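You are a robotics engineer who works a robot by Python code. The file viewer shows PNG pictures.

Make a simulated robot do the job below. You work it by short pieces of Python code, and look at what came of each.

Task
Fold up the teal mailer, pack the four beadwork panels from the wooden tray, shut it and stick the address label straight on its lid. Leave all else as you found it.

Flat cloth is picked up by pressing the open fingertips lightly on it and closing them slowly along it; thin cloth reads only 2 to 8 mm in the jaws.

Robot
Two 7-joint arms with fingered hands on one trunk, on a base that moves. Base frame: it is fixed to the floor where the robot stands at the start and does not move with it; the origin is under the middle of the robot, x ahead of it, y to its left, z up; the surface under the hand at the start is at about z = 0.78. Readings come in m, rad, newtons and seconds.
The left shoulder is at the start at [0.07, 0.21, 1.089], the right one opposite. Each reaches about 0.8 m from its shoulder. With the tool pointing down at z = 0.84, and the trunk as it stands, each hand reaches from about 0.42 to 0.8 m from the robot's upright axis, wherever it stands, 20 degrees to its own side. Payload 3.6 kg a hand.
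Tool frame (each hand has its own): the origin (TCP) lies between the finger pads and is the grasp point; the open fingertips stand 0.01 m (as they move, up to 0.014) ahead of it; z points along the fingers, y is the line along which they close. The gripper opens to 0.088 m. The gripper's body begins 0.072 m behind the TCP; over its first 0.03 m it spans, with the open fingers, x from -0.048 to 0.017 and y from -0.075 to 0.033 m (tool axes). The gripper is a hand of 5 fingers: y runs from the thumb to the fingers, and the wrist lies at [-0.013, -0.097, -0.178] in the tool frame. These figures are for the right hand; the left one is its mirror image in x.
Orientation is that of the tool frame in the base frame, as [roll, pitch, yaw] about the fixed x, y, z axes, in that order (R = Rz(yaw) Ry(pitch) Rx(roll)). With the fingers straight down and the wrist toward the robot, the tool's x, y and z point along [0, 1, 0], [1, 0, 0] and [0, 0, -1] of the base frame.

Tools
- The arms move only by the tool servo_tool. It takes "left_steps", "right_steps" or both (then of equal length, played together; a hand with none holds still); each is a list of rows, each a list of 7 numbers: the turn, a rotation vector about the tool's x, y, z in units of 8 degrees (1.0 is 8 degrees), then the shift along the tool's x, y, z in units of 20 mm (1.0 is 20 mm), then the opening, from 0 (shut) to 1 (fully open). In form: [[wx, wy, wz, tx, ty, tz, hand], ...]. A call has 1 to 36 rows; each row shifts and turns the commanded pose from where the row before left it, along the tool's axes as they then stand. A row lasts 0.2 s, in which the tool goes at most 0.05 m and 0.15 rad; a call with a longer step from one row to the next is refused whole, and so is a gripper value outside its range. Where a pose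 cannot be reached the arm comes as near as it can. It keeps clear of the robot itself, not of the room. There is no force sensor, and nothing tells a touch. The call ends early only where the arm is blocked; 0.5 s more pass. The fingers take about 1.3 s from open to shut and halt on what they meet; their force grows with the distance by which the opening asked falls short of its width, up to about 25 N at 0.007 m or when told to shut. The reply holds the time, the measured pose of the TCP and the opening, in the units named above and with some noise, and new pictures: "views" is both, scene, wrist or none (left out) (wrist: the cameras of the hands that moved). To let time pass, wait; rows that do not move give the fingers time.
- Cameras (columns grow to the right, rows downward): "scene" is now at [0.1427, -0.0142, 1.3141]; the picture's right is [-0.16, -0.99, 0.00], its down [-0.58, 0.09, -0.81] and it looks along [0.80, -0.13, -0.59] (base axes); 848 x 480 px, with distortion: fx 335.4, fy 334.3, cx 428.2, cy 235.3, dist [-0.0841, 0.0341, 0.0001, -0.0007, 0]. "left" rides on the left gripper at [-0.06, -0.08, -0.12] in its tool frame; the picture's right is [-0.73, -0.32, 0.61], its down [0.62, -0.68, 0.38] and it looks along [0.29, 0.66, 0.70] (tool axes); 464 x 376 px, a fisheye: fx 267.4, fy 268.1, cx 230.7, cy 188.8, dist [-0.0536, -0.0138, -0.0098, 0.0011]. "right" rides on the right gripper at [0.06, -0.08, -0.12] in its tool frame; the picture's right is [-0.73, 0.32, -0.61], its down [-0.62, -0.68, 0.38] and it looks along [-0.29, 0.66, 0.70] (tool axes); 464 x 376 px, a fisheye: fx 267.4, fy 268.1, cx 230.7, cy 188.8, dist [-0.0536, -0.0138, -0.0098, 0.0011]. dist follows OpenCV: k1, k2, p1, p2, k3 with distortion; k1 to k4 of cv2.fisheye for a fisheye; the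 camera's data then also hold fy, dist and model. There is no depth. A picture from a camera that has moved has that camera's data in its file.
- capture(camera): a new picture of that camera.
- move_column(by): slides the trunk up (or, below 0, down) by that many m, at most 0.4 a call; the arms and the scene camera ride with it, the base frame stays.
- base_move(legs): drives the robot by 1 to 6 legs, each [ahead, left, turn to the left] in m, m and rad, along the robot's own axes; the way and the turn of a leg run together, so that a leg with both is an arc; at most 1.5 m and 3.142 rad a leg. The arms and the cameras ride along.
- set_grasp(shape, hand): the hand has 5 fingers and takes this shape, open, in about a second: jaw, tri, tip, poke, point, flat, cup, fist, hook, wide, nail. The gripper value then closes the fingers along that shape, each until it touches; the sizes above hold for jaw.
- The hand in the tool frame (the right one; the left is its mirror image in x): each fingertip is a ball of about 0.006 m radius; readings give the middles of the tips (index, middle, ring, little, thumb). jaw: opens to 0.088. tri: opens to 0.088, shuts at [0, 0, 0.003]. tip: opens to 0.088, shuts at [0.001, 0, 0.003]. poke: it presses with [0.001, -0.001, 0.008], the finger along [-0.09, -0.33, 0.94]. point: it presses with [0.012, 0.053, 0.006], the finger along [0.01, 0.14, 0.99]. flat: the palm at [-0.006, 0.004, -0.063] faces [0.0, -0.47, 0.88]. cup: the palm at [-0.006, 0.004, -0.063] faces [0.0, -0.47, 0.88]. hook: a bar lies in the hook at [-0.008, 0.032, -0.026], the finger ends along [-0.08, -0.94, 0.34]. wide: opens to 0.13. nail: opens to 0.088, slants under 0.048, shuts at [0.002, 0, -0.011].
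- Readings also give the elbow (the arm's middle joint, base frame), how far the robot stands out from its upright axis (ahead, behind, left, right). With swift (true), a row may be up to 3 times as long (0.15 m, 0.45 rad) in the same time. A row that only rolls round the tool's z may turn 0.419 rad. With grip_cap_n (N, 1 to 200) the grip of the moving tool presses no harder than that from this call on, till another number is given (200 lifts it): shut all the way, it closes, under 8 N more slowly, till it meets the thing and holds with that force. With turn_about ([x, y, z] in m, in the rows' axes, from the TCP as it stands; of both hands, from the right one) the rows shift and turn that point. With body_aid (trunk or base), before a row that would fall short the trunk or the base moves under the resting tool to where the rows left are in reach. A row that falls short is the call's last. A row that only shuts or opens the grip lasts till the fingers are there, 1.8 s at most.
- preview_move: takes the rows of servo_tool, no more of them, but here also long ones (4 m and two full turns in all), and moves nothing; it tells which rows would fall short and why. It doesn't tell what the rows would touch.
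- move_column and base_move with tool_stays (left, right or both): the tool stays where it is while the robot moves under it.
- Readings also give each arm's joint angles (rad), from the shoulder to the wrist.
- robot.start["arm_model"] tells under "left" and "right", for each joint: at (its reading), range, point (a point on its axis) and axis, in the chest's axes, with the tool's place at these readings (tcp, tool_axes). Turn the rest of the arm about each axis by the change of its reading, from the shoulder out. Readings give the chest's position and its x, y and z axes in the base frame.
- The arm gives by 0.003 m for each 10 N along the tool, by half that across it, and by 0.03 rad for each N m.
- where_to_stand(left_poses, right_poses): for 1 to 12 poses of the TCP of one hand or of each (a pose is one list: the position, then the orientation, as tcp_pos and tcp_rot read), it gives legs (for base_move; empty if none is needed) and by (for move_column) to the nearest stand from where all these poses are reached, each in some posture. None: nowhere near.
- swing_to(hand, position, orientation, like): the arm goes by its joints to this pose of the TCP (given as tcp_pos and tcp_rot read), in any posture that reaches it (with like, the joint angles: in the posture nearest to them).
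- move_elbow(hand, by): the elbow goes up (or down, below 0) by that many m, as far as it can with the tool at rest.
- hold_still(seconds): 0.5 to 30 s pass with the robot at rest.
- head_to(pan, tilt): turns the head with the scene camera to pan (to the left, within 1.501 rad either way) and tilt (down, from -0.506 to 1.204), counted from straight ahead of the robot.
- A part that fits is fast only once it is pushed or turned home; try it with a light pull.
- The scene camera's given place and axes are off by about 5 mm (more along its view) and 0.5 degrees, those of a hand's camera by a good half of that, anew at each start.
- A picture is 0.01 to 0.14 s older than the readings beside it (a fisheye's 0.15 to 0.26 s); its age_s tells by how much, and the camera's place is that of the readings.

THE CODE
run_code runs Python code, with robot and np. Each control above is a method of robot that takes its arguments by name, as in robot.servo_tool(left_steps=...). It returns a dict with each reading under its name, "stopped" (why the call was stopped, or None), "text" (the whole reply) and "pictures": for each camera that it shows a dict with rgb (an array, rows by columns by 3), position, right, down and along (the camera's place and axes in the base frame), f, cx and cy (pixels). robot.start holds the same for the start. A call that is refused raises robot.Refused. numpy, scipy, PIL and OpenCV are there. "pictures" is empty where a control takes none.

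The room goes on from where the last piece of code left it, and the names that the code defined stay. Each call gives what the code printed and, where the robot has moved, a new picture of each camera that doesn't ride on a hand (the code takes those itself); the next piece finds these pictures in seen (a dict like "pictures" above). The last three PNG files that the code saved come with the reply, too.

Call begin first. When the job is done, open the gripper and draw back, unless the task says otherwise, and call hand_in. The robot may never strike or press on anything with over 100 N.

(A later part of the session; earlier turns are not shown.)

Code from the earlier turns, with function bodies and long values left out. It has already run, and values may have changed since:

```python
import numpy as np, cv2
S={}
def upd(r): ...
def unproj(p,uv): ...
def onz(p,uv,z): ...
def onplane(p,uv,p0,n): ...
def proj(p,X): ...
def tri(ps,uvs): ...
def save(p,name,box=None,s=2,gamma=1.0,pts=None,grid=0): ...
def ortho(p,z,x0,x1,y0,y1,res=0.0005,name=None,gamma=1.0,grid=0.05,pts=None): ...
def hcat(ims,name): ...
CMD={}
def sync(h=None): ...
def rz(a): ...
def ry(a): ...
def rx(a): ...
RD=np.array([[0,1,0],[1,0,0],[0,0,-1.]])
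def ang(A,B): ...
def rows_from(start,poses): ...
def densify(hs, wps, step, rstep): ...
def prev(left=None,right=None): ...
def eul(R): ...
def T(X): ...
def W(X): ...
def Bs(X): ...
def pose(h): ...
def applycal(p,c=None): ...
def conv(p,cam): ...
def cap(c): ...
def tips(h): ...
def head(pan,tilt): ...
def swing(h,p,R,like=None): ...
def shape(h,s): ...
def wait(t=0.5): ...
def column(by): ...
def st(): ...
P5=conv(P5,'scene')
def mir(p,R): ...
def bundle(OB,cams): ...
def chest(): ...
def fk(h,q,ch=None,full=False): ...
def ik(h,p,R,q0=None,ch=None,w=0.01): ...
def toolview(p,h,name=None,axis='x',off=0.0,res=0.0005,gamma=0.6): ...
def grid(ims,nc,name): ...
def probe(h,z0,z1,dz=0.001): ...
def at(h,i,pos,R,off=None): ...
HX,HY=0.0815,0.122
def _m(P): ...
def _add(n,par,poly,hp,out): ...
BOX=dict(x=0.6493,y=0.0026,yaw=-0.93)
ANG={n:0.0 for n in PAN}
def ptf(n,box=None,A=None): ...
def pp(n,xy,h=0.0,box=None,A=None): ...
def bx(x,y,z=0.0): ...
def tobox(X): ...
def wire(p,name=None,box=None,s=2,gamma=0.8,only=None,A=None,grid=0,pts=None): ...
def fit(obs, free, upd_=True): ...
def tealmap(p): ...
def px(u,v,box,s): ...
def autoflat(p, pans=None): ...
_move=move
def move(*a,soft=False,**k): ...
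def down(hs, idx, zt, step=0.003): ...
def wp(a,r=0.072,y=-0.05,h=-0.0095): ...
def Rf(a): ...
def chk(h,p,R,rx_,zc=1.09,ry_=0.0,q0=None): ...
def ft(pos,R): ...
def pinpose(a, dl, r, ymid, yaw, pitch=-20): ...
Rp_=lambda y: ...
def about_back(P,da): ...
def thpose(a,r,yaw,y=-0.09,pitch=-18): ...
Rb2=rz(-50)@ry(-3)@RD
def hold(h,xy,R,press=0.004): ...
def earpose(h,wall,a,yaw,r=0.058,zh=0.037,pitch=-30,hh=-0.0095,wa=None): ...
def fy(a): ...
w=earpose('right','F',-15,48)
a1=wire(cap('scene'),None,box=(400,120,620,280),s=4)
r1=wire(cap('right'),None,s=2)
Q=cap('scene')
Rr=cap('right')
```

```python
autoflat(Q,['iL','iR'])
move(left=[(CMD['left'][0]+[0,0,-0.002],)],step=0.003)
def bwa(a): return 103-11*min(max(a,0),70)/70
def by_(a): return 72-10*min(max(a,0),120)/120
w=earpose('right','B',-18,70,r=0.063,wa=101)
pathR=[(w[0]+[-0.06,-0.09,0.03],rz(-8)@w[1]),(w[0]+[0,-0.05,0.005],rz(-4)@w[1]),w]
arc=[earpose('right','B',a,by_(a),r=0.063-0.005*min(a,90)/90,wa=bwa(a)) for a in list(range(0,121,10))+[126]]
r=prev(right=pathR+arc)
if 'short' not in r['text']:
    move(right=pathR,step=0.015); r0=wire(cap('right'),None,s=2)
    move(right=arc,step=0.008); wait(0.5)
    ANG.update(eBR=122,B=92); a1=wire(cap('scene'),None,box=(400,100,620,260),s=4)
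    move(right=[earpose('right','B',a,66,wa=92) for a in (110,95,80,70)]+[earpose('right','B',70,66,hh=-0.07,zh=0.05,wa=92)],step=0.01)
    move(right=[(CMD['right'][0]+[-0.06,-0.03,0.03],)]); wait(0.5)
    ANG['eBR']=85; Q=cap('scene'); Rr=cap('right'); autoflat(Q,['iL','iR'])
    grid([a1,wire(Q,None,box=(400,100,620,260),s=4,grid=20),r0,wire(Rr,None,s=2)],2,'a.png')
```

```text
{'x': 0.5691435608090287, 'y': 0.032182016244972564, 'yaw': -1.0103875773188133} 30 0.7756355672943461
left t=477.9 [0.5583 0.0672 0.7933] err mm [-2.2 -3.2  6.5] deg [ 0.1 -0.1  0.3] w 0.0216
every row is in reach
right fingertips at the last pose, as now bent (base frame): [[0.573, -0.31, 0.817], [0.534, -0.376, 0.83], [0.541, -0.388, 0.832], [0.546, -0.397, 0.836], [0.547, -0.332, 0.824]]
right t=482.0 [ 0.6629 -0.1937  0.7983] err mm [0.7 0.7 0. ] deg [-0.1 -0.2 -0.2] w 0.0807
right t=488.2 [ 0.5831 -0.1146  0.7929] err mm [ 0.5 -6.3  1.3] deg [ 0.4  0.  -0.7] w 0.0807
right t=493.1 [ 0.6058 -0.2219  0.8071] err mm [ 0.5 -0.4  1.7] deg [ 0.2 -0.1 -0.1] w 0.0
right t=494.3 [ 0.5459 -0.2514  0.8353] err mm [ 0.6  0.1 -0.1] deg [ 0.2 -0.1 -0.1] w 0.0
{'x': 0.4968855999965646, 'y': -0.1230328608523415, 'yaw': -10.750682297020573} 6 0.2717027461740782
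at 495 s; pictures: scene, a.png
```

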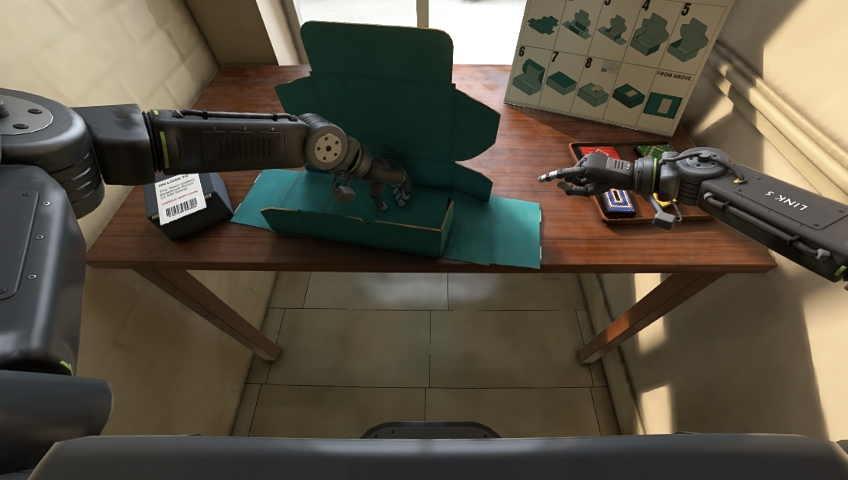

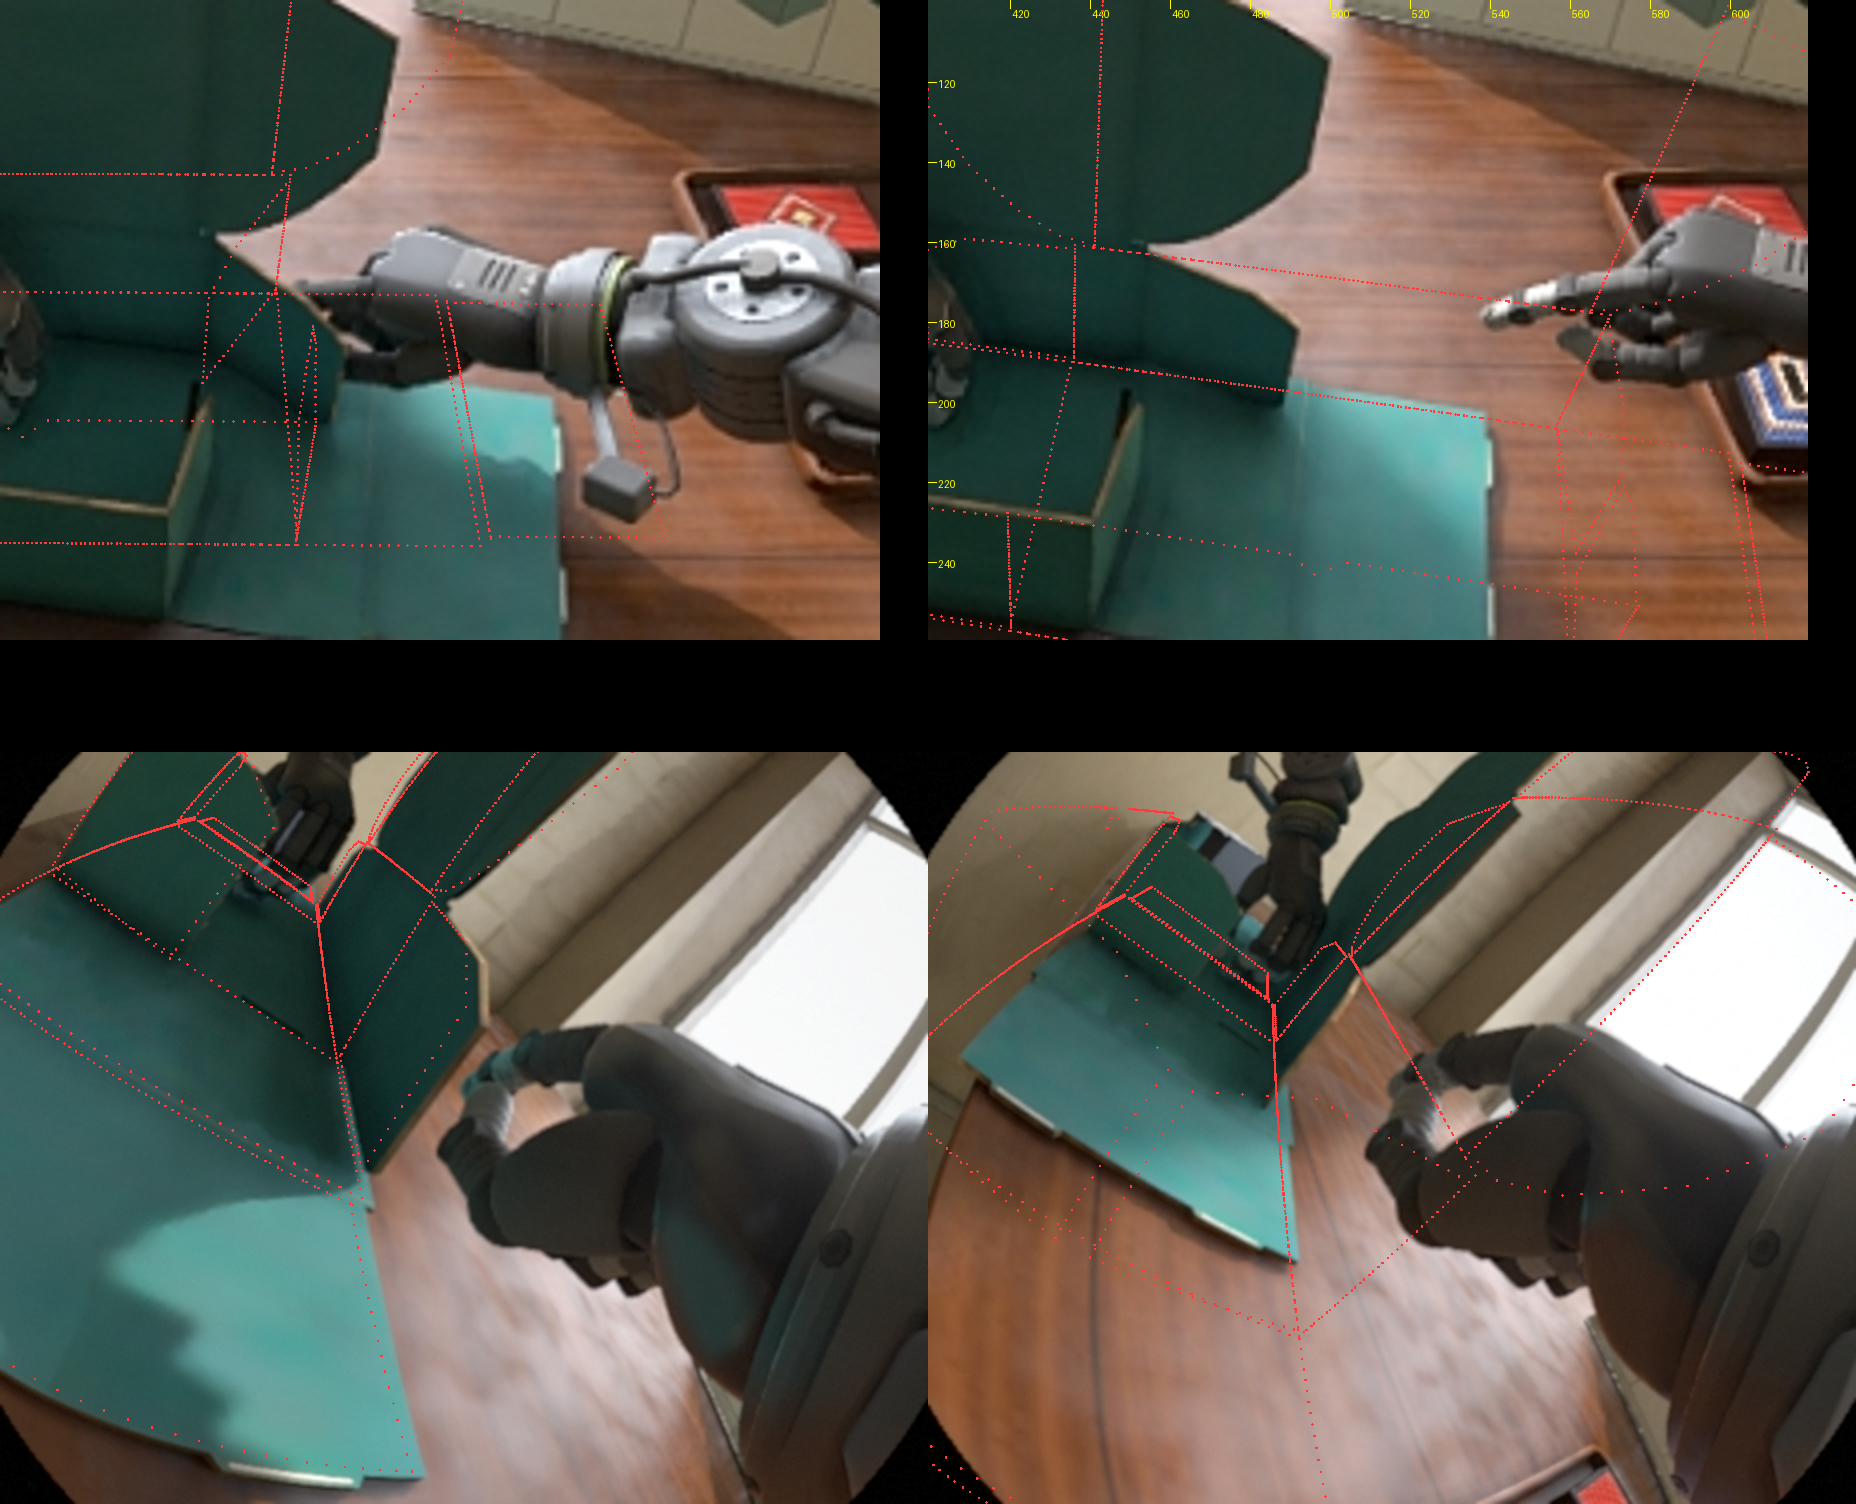

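```python
BOX.update(x=0.56,y=0.07,yaw=-12)
fit([(Q,'iR',(.076,-.294),(538,203)),(Q,'iR',(-.076,-.294),(540,268)),(Q,'iL',(.076,.294),(262,170)),(Q,'iL',(-.076,.294),(232,222))],['x','y','yaw']); autoflat(Q,['iL','iR'])
ANG.update(eBR=12,B=97)
wire(Q,'a.png',box=(130,0,600,290),s=4,grid=20)
hcat([ortho(applycal(P5),0.78,0.45,0.8,0.25,0.62,res=0.0005),ortho(Q,0.78,0.45,0.8,0.25,0.62,res=0.0005)],'b.png'); print(tobox(tips('left')))
```

```text
{'x': 0.5419, 'y': 0.0797, 'yaw': -10.1} res [ 0.3 -0.6 -0.2 -0.1  2.3 -1.  -2.2  1.2]
{'x': 0.5422268926756592, 'y': 0.07891382792583244, 'yaw': -10.52187929572999} 29 0.9051236369597918
[[ 0.0249 -0.0245  0.0061]
 [ 0.0359 -0.0157  0.0069]
 [ 0.0471 -0.0075  0.0095]
 [ 0.0588 -0.0016  0.0193]
 [ 0.0089  0.0064  0.0074]]
at 495 s; pictures: a.png, b.png
```

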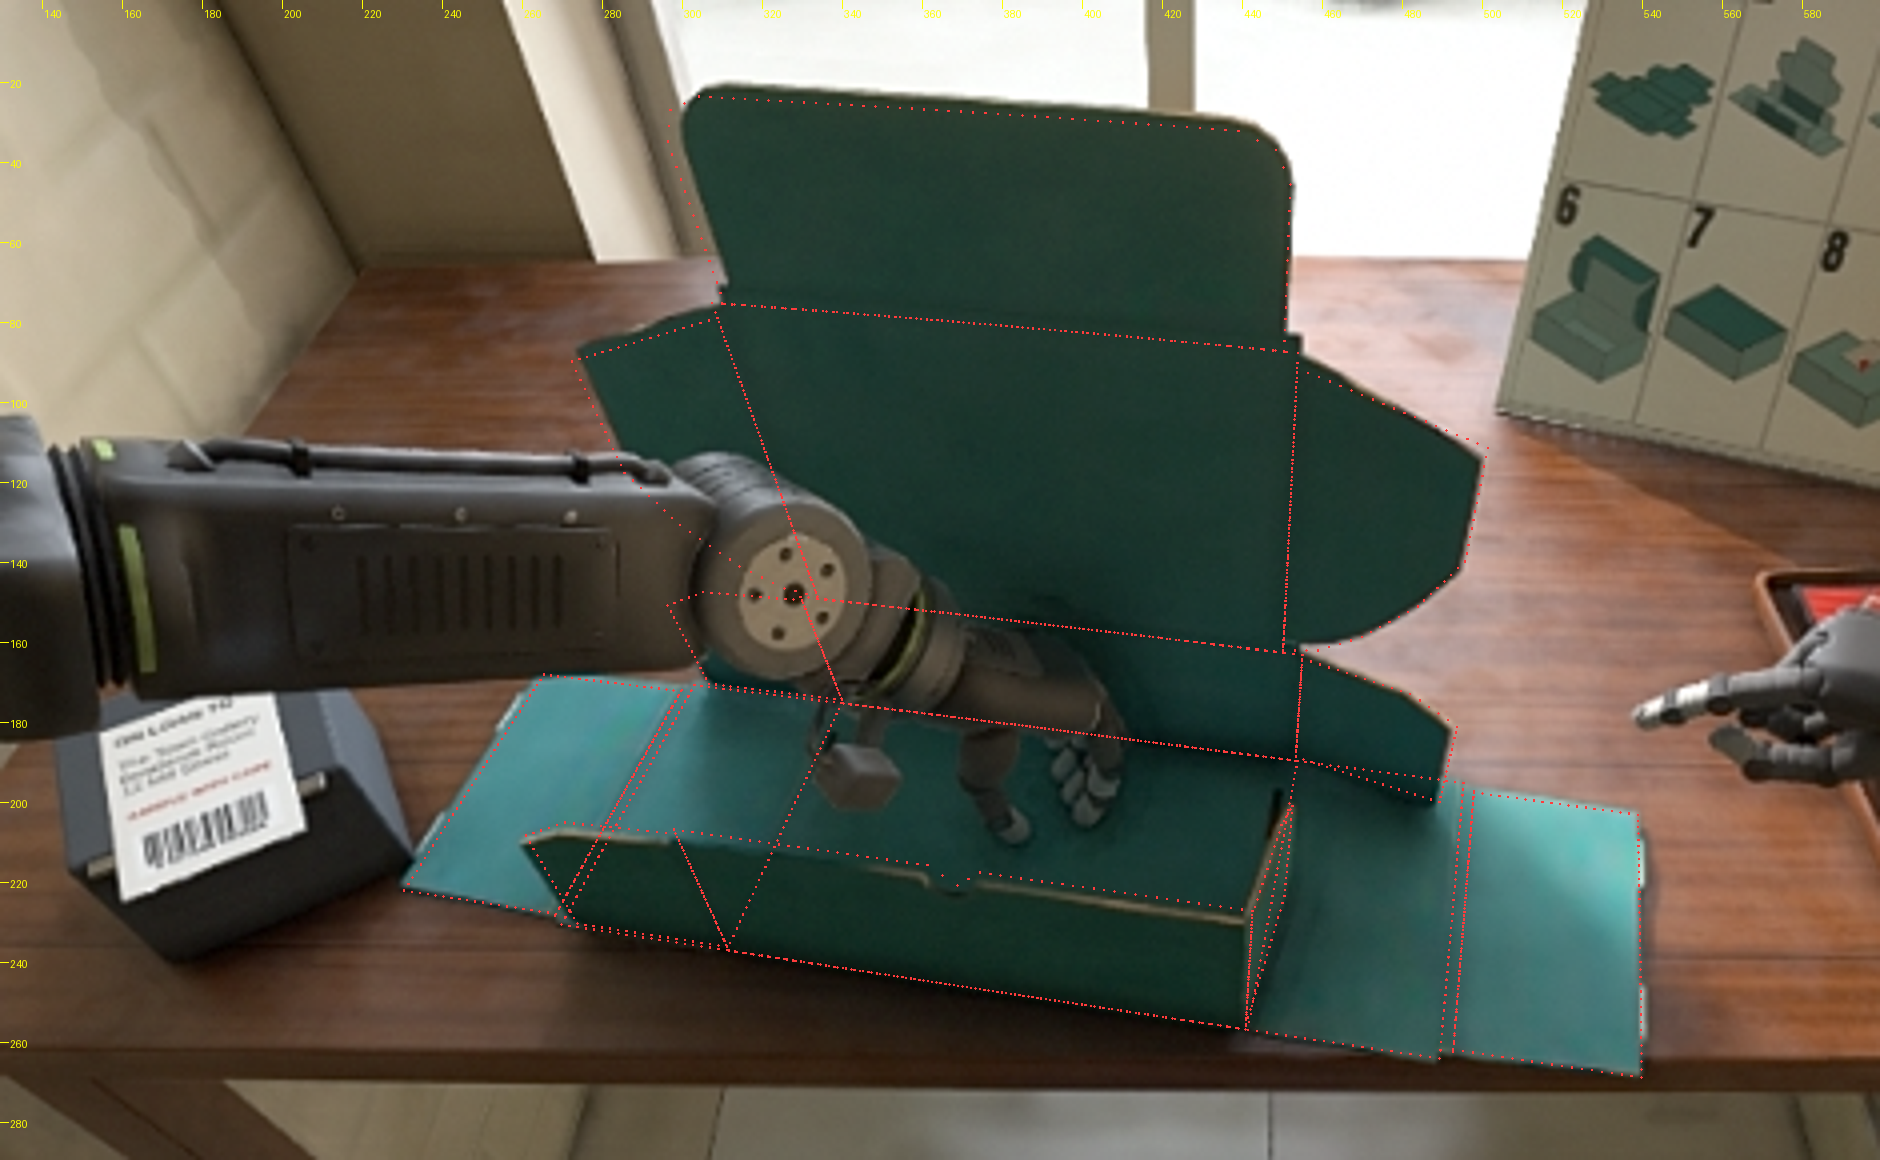

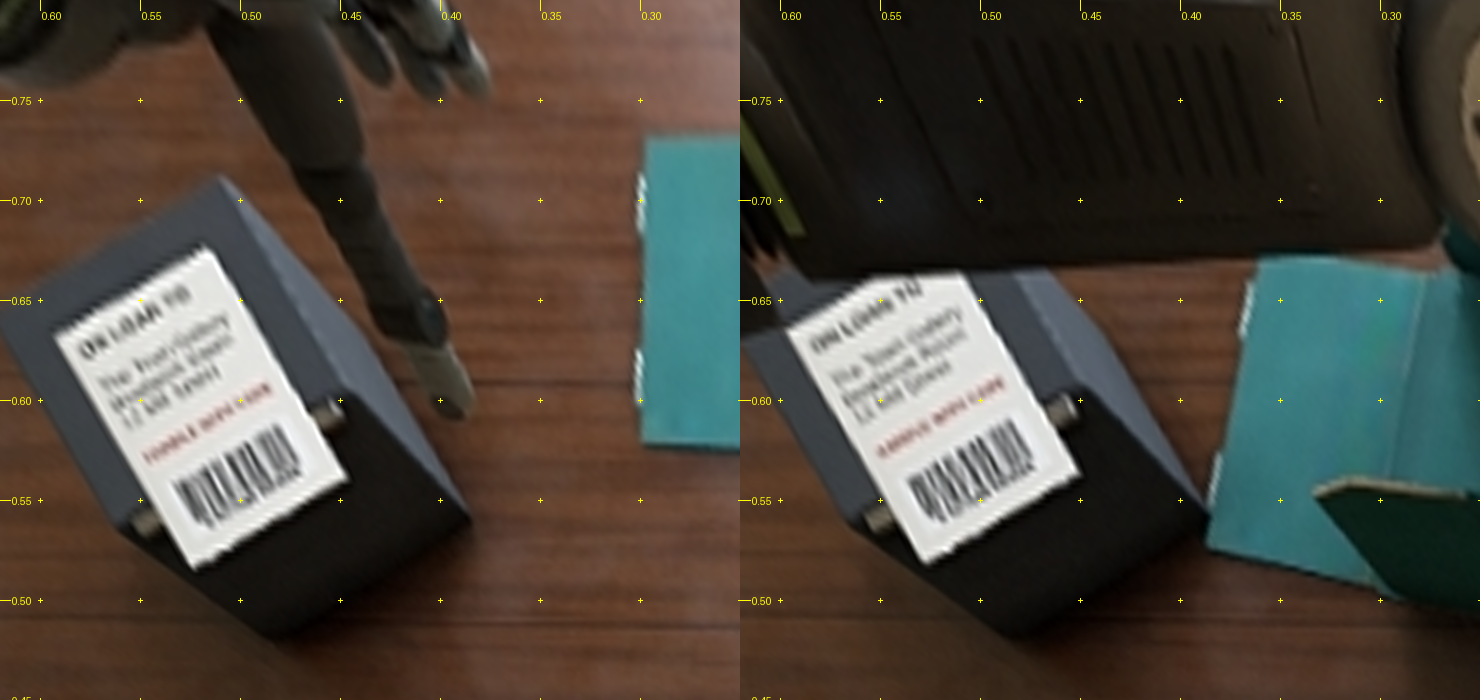

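```python
move(left=[(CMD['left'][0]+[-0.004,0.004,0.012],),(CMD['left'][0]+[-0.02,0.01,0.07],),([0.50,0.1,0.92],rz(-30)@RD)],step=0.015)
shape('left','tri'); move(left=[(None,None,0.4)])
ANG['F']=90
g=pp('F',(-HX-0.058,0.03),-0.0015); Rg=rz(BOX['yaw'])@RD
move(left=[(g+[0,0,0.06],Rg),(g,)],step=0.02)
move(left=[(None,None,0.0)],grip_cap_n=12)
move(left=[([0.492,0.03,g[2]+0.004],rz(-8)@RD)],step=0.005,rstep=0.02)
Q=cap('scene'); save(Q,'a.png',box=(130,0,660,290),s=3,grid=20)
```

```text
left t=497.7 [0.4976 0.1    0.9201] err mm [-2.4  0.   0.1] deg [0.  0.1 0. ] w 0.0217
left tri [[-0.0075, 0.0492, 0.0035], [0.0072, 0.0484, 0.0038], [0.0215, -0.0059, -0.0419], [0.0301, -0.0072, -0.0466], [0.0002, -0.0484, 0.002]]
left t=500.2 [0.4975 0.1002 0.9201] err mm [-2.5  0.2  0.1] deg [ 0.1  0.1 -0.1] w 0.0358
left t=502.1 [0.4641 0.1226 0.8385] err mm [-2.  -1.  -2.5] deg [-0.3  0.  -0. ] w 0.0351
left t=504.5 [0.4633 0.1231 0.8409] err mm [-2.8 -0.5 -0.1] deg [-0.2 -0.  -0. ] w 0.0031
left t=509.1 [0.4912 0.0288 0.8433] err mm [-0.8 -1.2 -1.7] deg [-0.3 -0.2 -0.1] w 0.0017
at 509 s; pictures: scene, a.png
```

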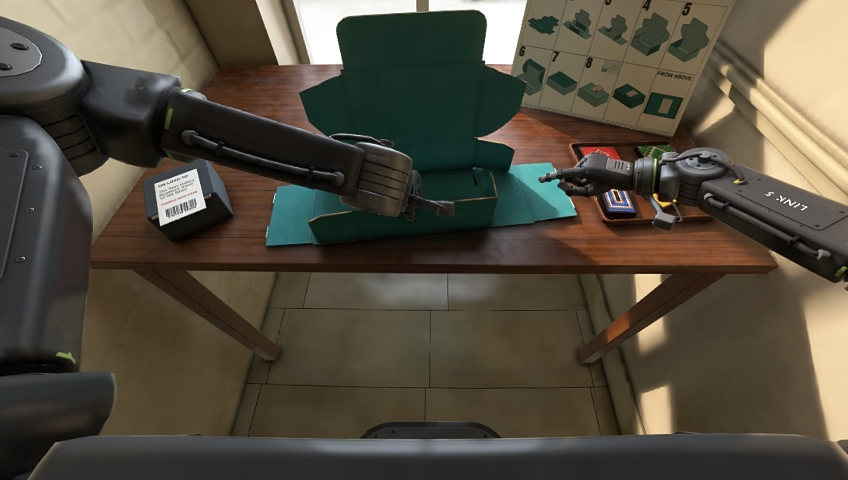

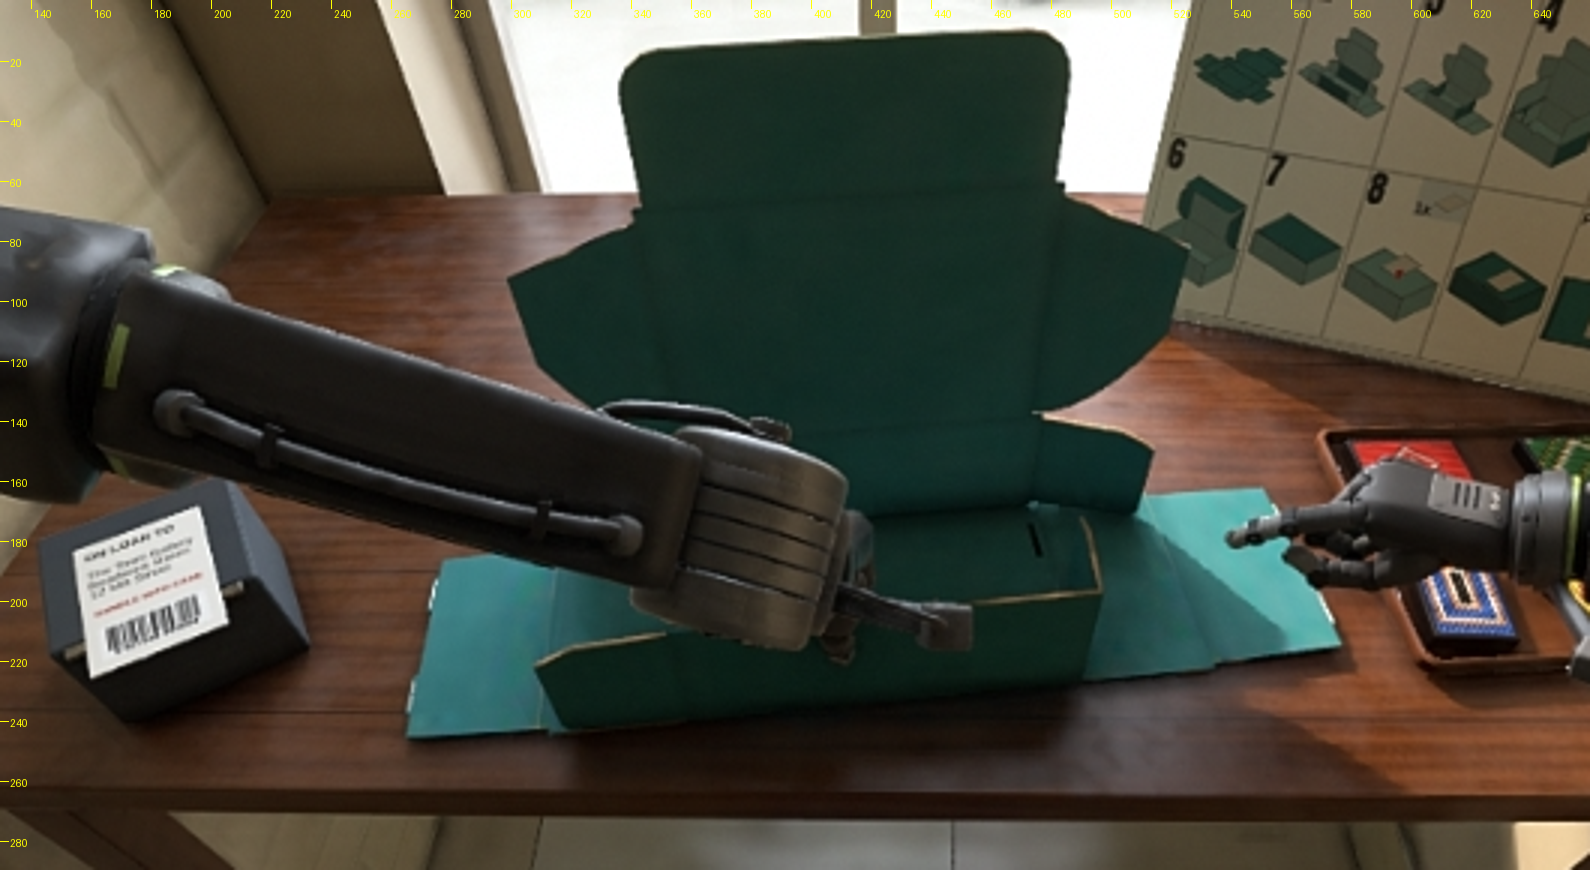

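```python
move(left=[([0.488,0.04,g[2]+0.003],rz(-17)@RD)],step=0.003,rstep=0.02)
move(left=[(None,None,0.4)])
move(left=[([0.488,0.04,0.91],),([0.48,0.2,0.95],rz(-35)@RD)],step=0.02)
shape('left','jaw'); move(left=[(None,None,0.25)])
Q=cap('scene'); BOX.update(x=0.57,y=0.01,yaw=-1); autoflat(Q,['iL','iR'])
wire(Q,'a.png',box=(200,0,640,270),s=4,grid=20)
```

```text
left t=511.3 [0.4868 0.0393 0.8447] err mm [-1.2 -0.7  0.7] deg [ 0.   0.1 -0. ] w 0.0026
left t=513.2 [0.4869 0.0391 0.8445] err mm [-1.1 -0.9  0.5] deg [-0.   0.2 -0.1] w 0.0365
left t=516.4 [0.4798 0.199  0.9496] err mm [-0.2 -1.  -0.4] deg [-0.  -0.2 -0.1] w 0.0368
left jaw [[-0.0044, 0.0463, 0.0029], [0.0096, 0.0493, 0.0027], [0.0225, 0.0426, 0.0022], [0.0368, 0.039, -0.0121], [-0.0002, -0.0499, 0.0025]]
left t=518.7 [0.4796 0.1987 0.9495] err mm [-0.4 -1.3 -0.5] deg [-0.1 -0.2  0.1] w 0.0237
{'x': 0.5670697234628944, 'y': 0.013687242802061255, 'yaw': 1.752683062002557} 32 0.6223715474274507
at 519 s; pictures: scene, a.png
```

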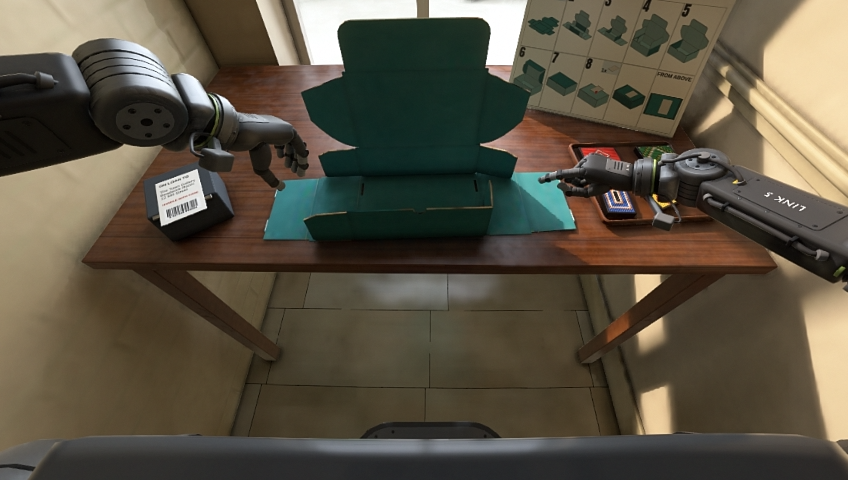

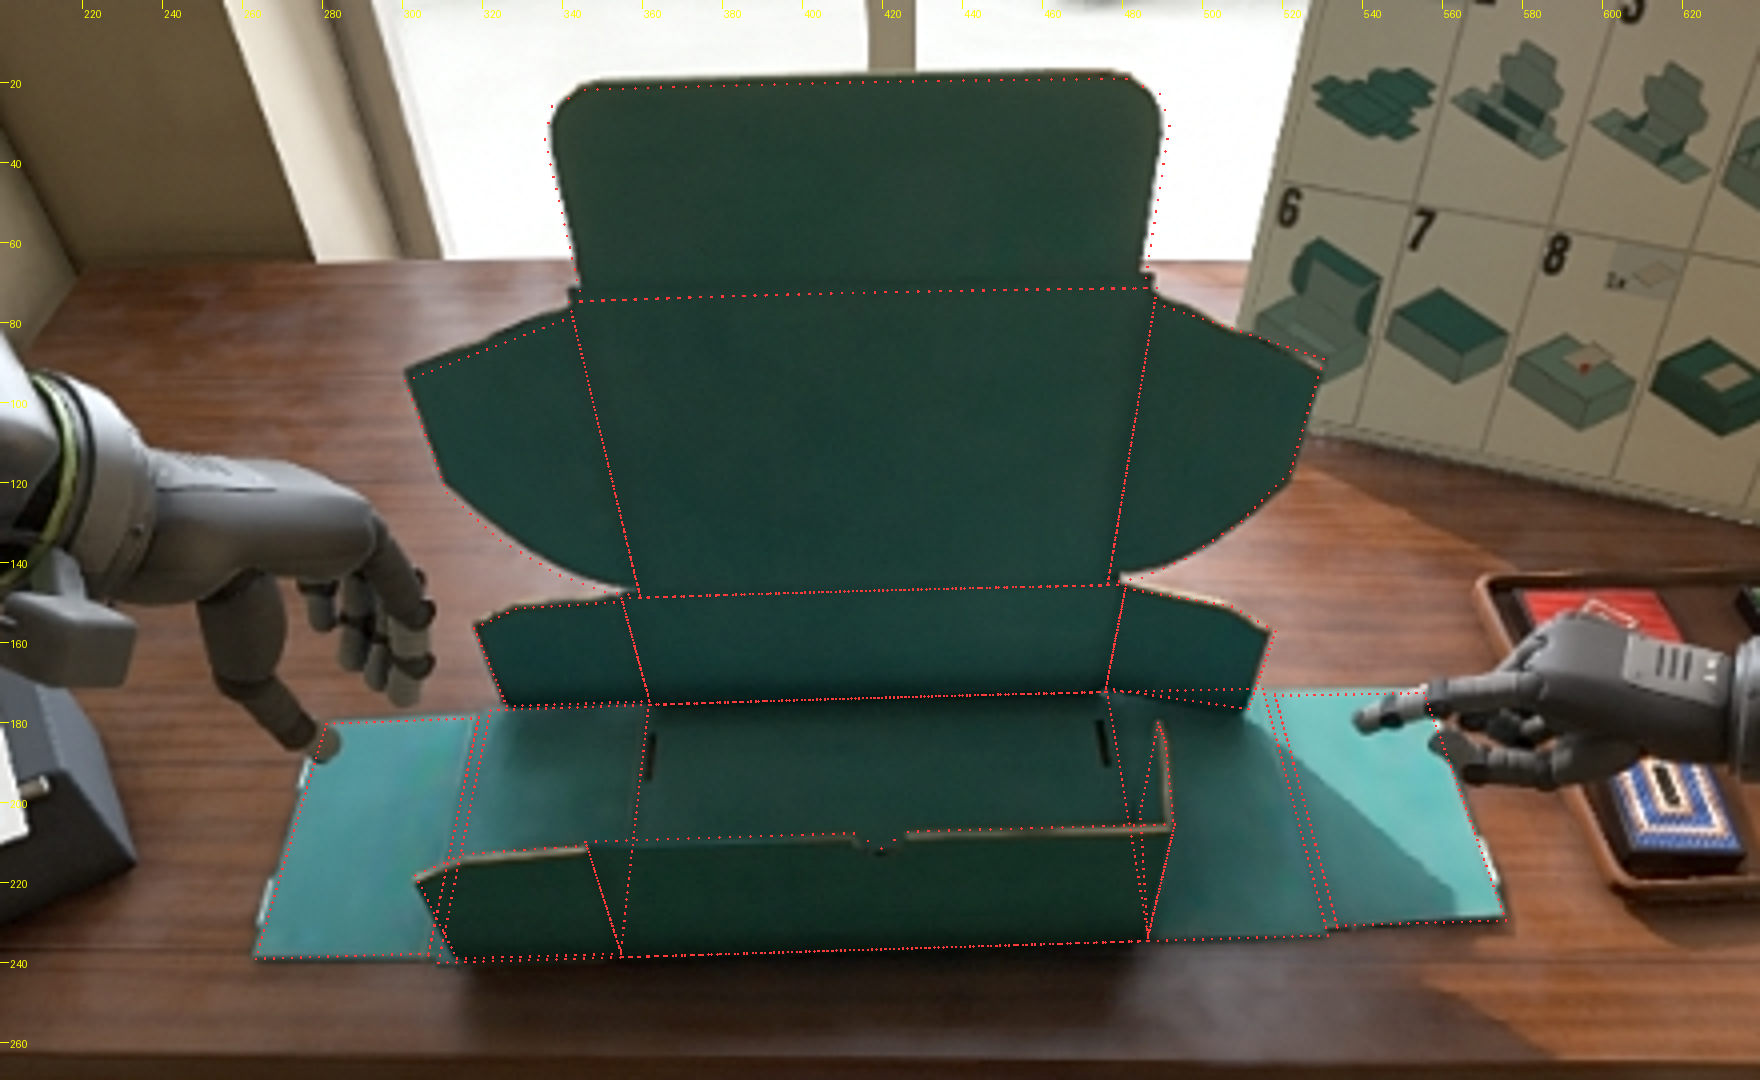

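```python
ANG.update(F=89,B=96,lid=-1,eFR=85,eBR=12)
hold('left',(-0.015,0.05),rz(BOX['yaw']-62)@RD,press=0.005)
IT=np.array([0.011,0.053,0.0])
def lidpush(a,dl,r=0.115,y=-0.05,hh=0.0065,yaw=30,pitch=-15):
    R=rz(BOX['yaw']+yaw)@ry(pitch)@RD
    return (pp('lid',(HX+r,y),hh,A={'B':a,'lid':dl})-R@IT,R)
w=lidpush(96,0,hh=0.03)
move(right=[([0.52,-0.25,0.92],rz(50)@ry(-20)@RD),(w[0]+[-0.02,-0.03,0.02],w[1]),w],step=0.02)
move(right=[lidpush(a,-min(10,(98-a)/3.5)) for a in (96,90,80,70,60,55,51)],step=0.008); wait(0.5)
ANG.update(B=51,lid=-10); a1=wire(cap('scene'),None,box=(200,0,640,270),s=2.1); r1=wire(cap('right'),None,s=1.6)
move(right=[lidpush(a,-min(10,(90-a)/3.5)) for a in (60,70,80,90)]+[lidpush(90,0,hh=0.05)],step=0.01)
move(right=[([0.52,-0.25,0.92],rz(55)@ry(-15)@RD)]); wait(0.5)
ANG.update(B=86,lid=-1); Q=cap('scene'); Rr=cap('right'); autoflat(Q,['iL','iR'])
grid([a1,wire(Q,None,box=(200,0,640,270),s=2.1,grid=20),r1,wire(Rr,None,s=1.6)],2,'a.png')
```

```text
left t=524.1 [0.5495 0.0628 0.793 ] err mm [-1.1 -0.4  3.7] deg [-0.1 -0.4  0.2] w 0.0221
[0.7885 0.7899 0.7932 0.8041 0.7901]
!! None | ['right hand out of reach, approached as far as the arm can: row 10 (row 10: joint 6, 7 at its end (1 is at the shoulder); short by 0.009 m and 0.017 rad)', "right joints allow a turn about the tool's z of: [0.0, -6.283]"]
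right t=528.1 [ 0.5377 -0.1656  0.9085] err mm [-32.8 -94.2  28. ] deg [ 1.5 -2.   7.7] w 0.0
Traceback (most recent call last):
  File "code71", line 9, in <module>
    move(right=[([0.52,-0.25,0.92],rz(50)@ry(-20)@RD),(w[0]+[-0.02,-0.03,0.02],w[1]),w],step=0.02)
    ~~~~^^^^^^^^^^^^^^^^^^^^^^^^^^^^^^^^^^^^^^^^^^^^^^^^^^^^^^^^^^^^^^^^^^^^^^^^^^^^^^^^^^^^^^^^^^
  File "code24", line 5, in move
    if not ok and not soft: raise RuntimeError('move fell short')
                            ^^^^^^^^^^^^^^^^^^^^^^^^^^^^^^^^^^^^^
RuntimeError: move fell short
at 528 s; pictures: scene
```

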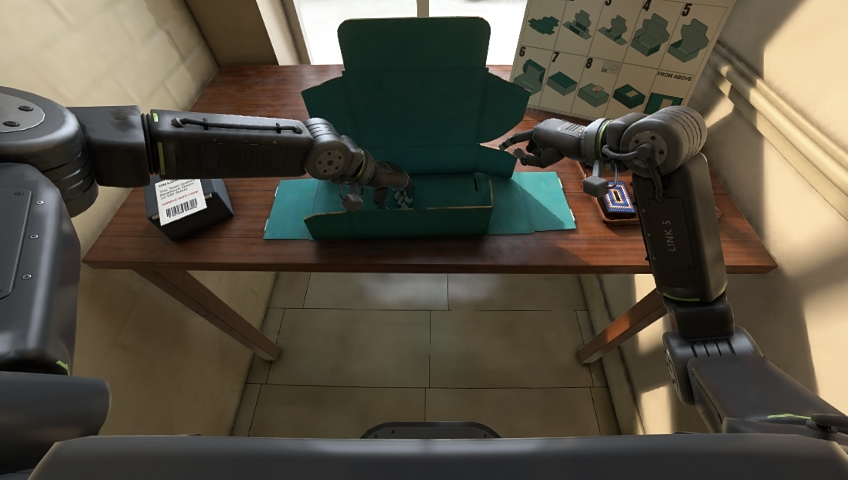

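```python
st()
qB=np.array([1.5,1.0,-1.6,1.7,1.5,-0.9,0.2])
Pt=np.array([0.47,-0.25,0.97]); Rt=rz(35)@ry(-10)@RD
print(ik('right',Pt,Rt,qB))
prev(right=[([0.48,-0.24,0.94],rz(50)@ry(-20)@RD)])
```

```text
left [0.5503 0.0633 0.7923] q [1.679, 0.613, -2.093, 1.669, 1.641, -0.457, -0.04] elb [0.3479 0.363  1.0998] w 0.0231
right [ 0.5377 -0.1656  0.9085] q [0.473, 0.51, -0.162, 2.066, -2.217, 1.407, 3.018] elb [ 0.2249 -0.3605  0.8594] w 0.0
(array([ 1.622 ,  1.4403, -1.4765,  2.2121,  1.5104, -0.8753,  0.2087]), np.float64(4.240274345585732e-05))
every row is in reach
right fingertips at the last pose, as now bent (base frame): [[0.448, -0.41, 0.957], [0.4, -0.466, 0.982], [0.404, -0.479, 0.985], [0.409, -0.488, 0.989], [0.419, -0.426, 0.97]]
at 528 s; pictures: scene
```

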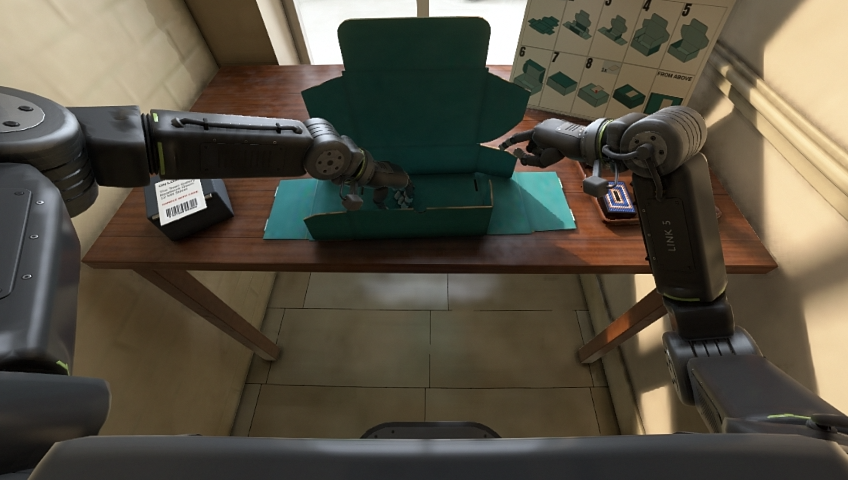

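```python
move(right=[([0.48,-0.24,0.94],rz(50)@ry(-20)@RD),([0.42,-0.28,1.0],rz(45)@ry(-25)@RD)])
q0=np.array(S['right_joint angles']); Pt=np.array([0.44,-0.25,1.0]); Rt=rz(30)@ry(-5)@RD; q1,_=ik('right',Pt,Rt,qB); print(q0,q1)
for s in np.linspace(0,1,7):
    P,Qq,pts,_=fk('right',q0+(q1-q0)*s,full=True); print(P,pts[3])
swing('right',Pt,Rt,like=q1); st()
```

```text
right t=530.2 [ 0.4168 -0.2792  0.9983] err mm [-3.2  0.8 -1.7] deg [-0.2 -0.1  0.2] w 0.0
[-0.108  1.056  0.56   2.295 -1.442  1.166  2.88 ] [ 1.7135  1.4385 -1.413   2.2901  1.5272 -1.0944  0.383 ]
[ 0.4151 -0.2797  0.9988] [ 0.0874 -0.4892  0.9473]
[ 0.405  -0.1789  1.0951] [ 0.1303 -0.4938  0.9671]
[ 0.4077 -0.1416  1.1825] [ 0.1598 -0.498   0.9967]
[ 0.4531 -0.1437  1.2189] [ 0.1743 -0.5021  1.0303]
[ 0.5084 -0.1689  1.1803] [ 0.1747 -0.5065  1.0619]
[ 0.5135 -0.2102  1.0873] [ 0.1635 -0.5109  1.0867]
[ 0.44 -0.25  1.  ] [ 0.145  -0.5153  1.1012]
None [ 0.4402 -0.2498  0.9988] [1.157, 1.438, -0.888, 2.32, 1.456, -1.112, 0.38]
left [0.5499 0.063  0.7934] q [1.599, 0.616, -2.046, 1.641, 1.583, -0.461, -0.038] elb [0.347  0.3618 1.096 ] w 0.0232
right [ 0.4402 -0.2498  0.9988] q [1.157, 1.438, -0.888, 2.32, 1.456, -1.112, 0.38] elb [ 0.144  -0.5124  1.0984] w 0.0
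at 534 s; pictures: scene
```

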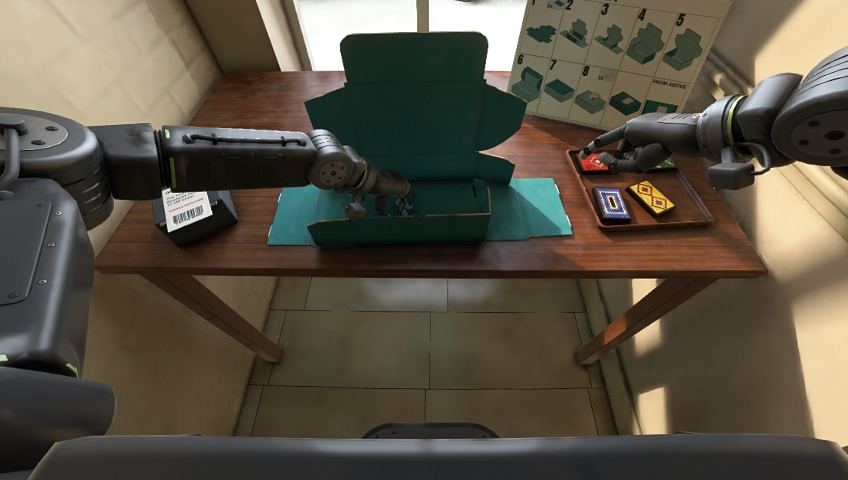

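```python
def move(left=None,right=None,soft=False,pre=True,**k):
    wps={h:w for h,w in(('left',left),('right',right)) if w is not None}; hs=list(wps)
    if pre:
        D=densify(hs,wps,10,10)
        if len(D[hs[0]])<=36 and any(np.linalg.norm(D[h][i][0]-CMD[h][0])>0.01 or ang(D[h][i][1],CMD[h][1])>0.05 for h in hs for i in range(len(D[h]))):
            t=robot.preview_move(**{h+'_steps':rows_from(CMD[h],D[h]) for h in hs})['text']
            if 'short' in t: print(t.split('\n')[0]); raise RuntimeError('preview: short, nothing moved')
    ok=_move(left=left,right=right,**k)
    for h in hs:
        if S[h+'_joint angles'][5]>-0.25: print('WRIST',h,S[h+'_joint angles'])
    if not ok and not soft: raise RuntimeError('move fell short')
    return ok
Q=cap('scene'); autoflat(Q,['iL','iR']); print(chest()[0],tips('left')[:,2])
def lidpush(a,dl,r=0.115,y=-0.05,hh=0.0065,yaw=25,pitch=-8):
    R=rz(BOX['yaw']+yaw)@ry(pitch)@RD
    return (pp('lid',(HX+r,y),hh,A={'B':a,'lid':dl})-R@IT,R)
w=lidpush(96,0,hh=0.03)
move(right=[(w[0]+[-0.03,-0.05,0.03],w[1]),w],step=0.02)
move(right=[lidpush(a,-min(10,(98-a)/3.5)) for a in (96,90,80,70,60,55,51)],step=0.008); wait(0.5)
ANG.update(B=51,lid=-10); a1=wire(cap('scene'),None,box=(200,0,640,270),s=2.1); r1=wire(cap('right'),None,s=1.6)
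move(right=[lidpush(a,-min(10,(90-a)/3.5)) for a in (60,70,80,90)]+[lidpush(90,0,hh=0.05)],step=0.01)
move(right=[([0.52,-0.25,0.92],rz(55)@ry(-5)@RD)]); wait(0.5)
ANG.update(B=86,lid=-1); Q=cap('scene'); Rr=cap('right'); autoflat(Q,['iL','iR'])
grid([a1,wire(Q,None,box=(200,0,640,270),s=2.1,grid=20),r1,wire(Rr,None,s=1.6)],2,'a.png')
```

```text
{'x': 0.5672467027641247, 'y': 0.014473742245606741, 'yaw': 1.992696001086058} 34 0.5787725108569107
[ 0.0127 -0.0035  1.1054] [0.7903 0.7903 0.7936 0.8044 0.7912]
right t=536.9 [ 0.5662 -0.0663  0.8856] err mm [-0.7  1.4 -1.3] deg [-0.1  0.1 -0.1] w 0.0
right t=541.1 [ 0.681  -0.0621  0.8668] err mm [0.1 1.6 0.9] deg [-0.1  0.1 -0.1] w 0.0804
right t=545.3 [ 0.5599 -0.0669  0.8905] err mm [ 1.2  1.1 -0.1] deg [-0.1  0.1 -0.1] w 0.0804
right t=547.3 [ 0.5213 -0.2497  0.9209] err mm [1.3 0.3 0.9] deg [ 0.  -0.2  0.1] w 0.0804
{'x': 0.5669842740087874, 'y': 0.014694975880892719, 'yaw': 2.116081230899871} 30 0.6735737322051202
at 548 s; pictures: scene, a.png
```

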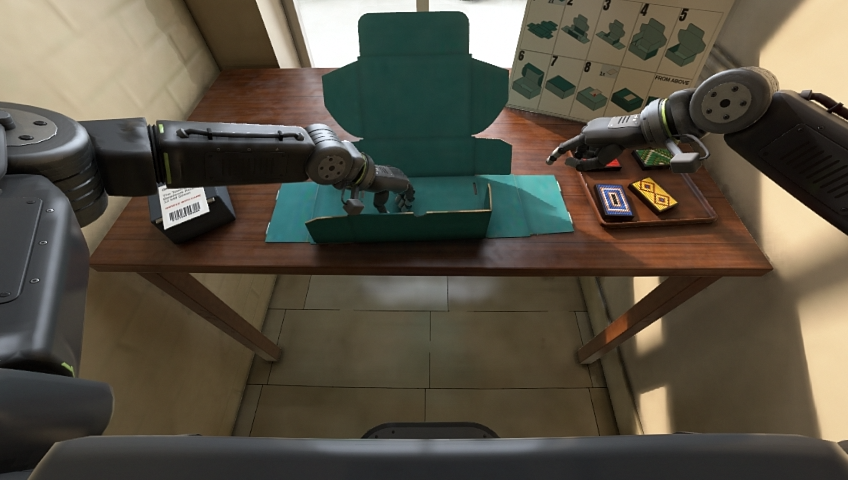

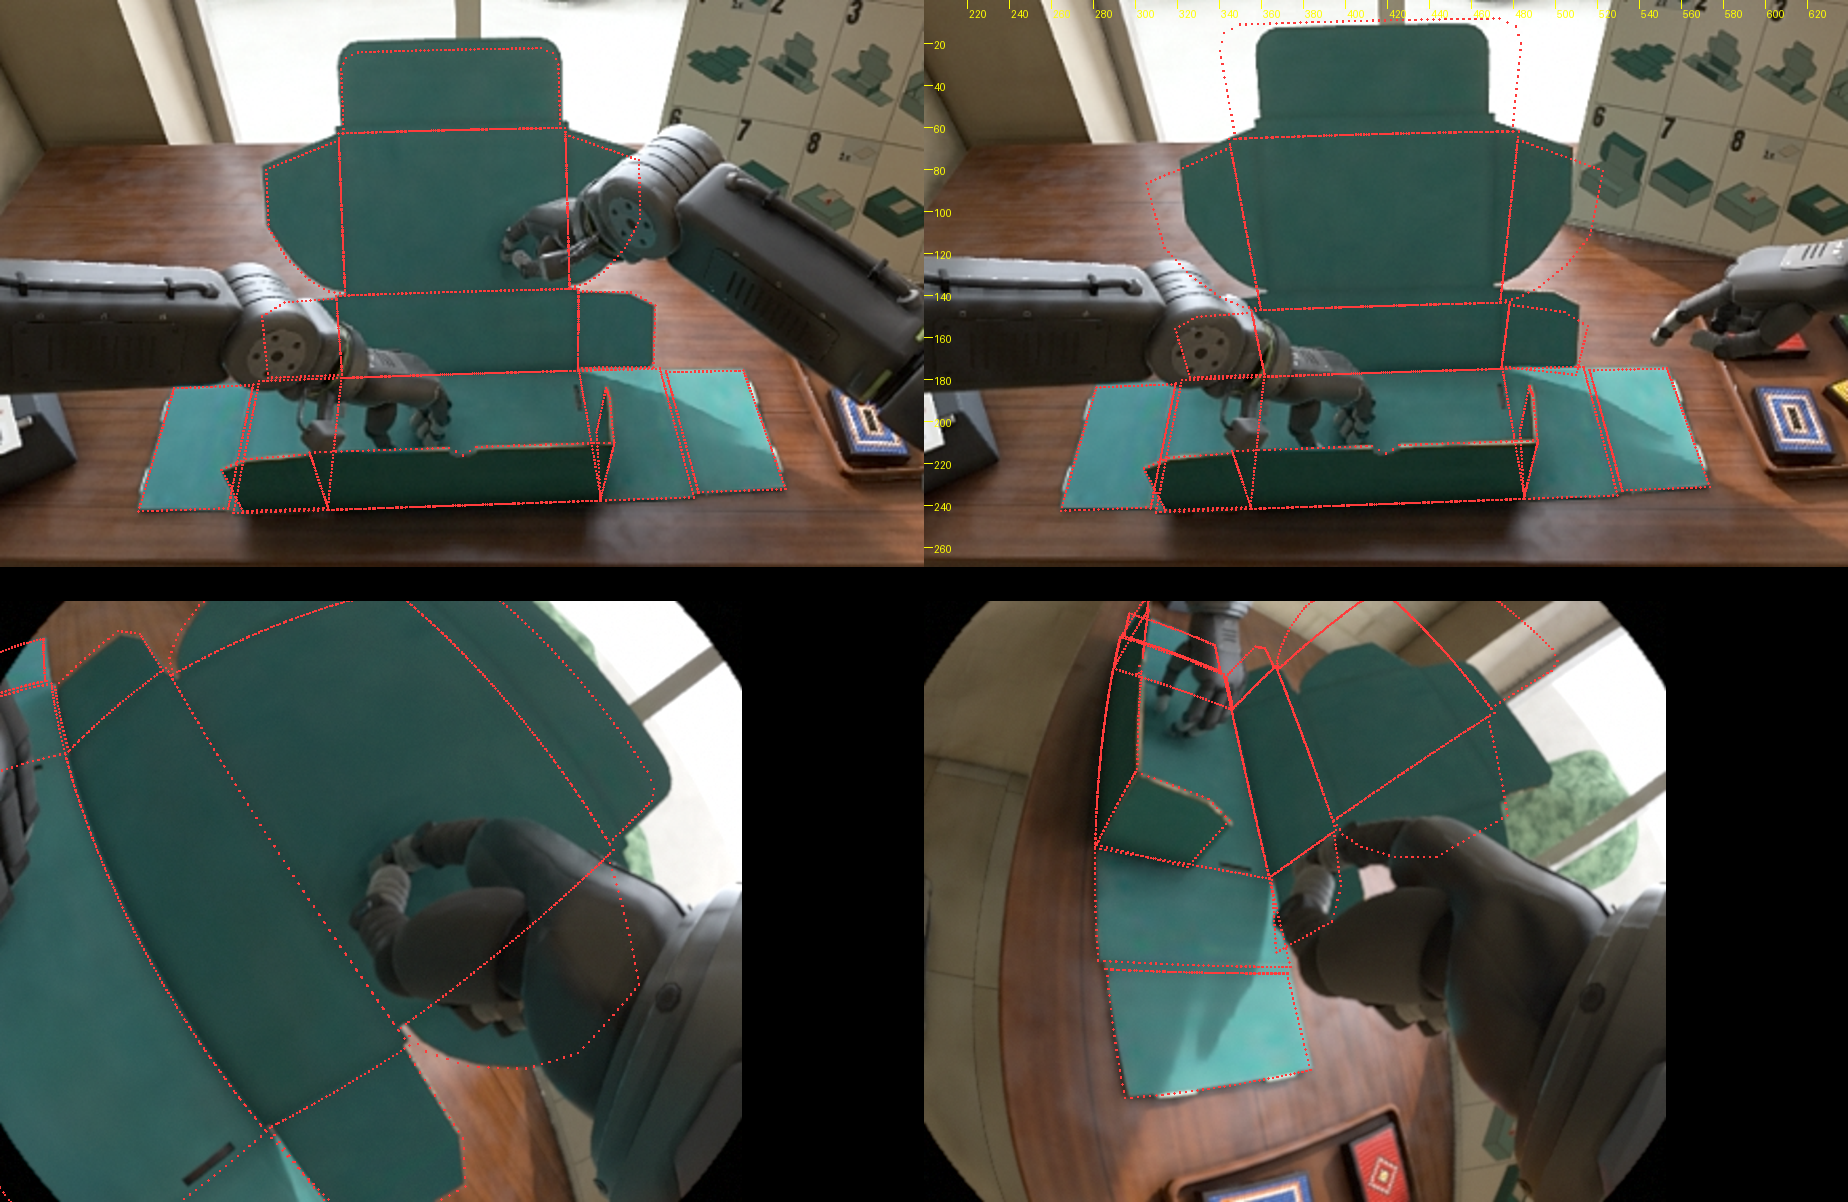

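```python
fit([(Q,'dL',(.290,.185),px(1181-924,160,(200,0),2.1)),(Q,'lid',(.3225,.112),px(1254-924,122,(200,0),2.1)),(Q,'lid',(.3225,-.112),px(1495-924,115,(200,0),2.1)),(Q,'eBR',(.146,-.197),px(1578-924,307,(200,0),2.1))],['B','lid','eBR'])
def earin(a,hh=0.0065):
    R=rz(BOX['yaw']+35)@ry(-8)@RD
    return (pp('eBR',(HX+0.045,-0.18),hh,A={'eBR':a})-R@IT,R)
w=earin(12,0.025)
move(right=[(w[0]+[-0.03,-0.02,0.03],w[1]),w,earin(10),earin(0),earin(-10),earin(-19)],step=0.012); wait(0.5)
r1=wire(cap('right'),None,s=2,A={'eBR':-15})
move(right=[earin(0),w,([0.55,-0.28,0.88],rz(55)@ry(-5)@RD)],step=0.015); wait(0.5)
ANG['eBR']=0; Rr=cap('right'); Q=cap('scene')
grid([r1,wire(Rr,None,s=2),wire(Q,None,box=(400,100,620,260),s=4,grid=20)],2,'a.png')
```

```text
{'B': 55.4, 'lid': -4.3, 'eBR': 28.4} res [-0.5  0.5  0.2 -0.4 -0.8 -0.1  0.   0. ]
right t=551.8 [ 0.6551 -0.1997  0.8049] err mm [-1.   0.5 -0.4] deg [0.2 0.1 0.1] w 0.0804
right t=555.5 [ 0.5508 -0.2792  0.878 ] err mm [ 0.8  0.8 -2. ] deg [0.3 0.2 0.1] w 0.0804
at 556 s; pictures: scene, a.png
```

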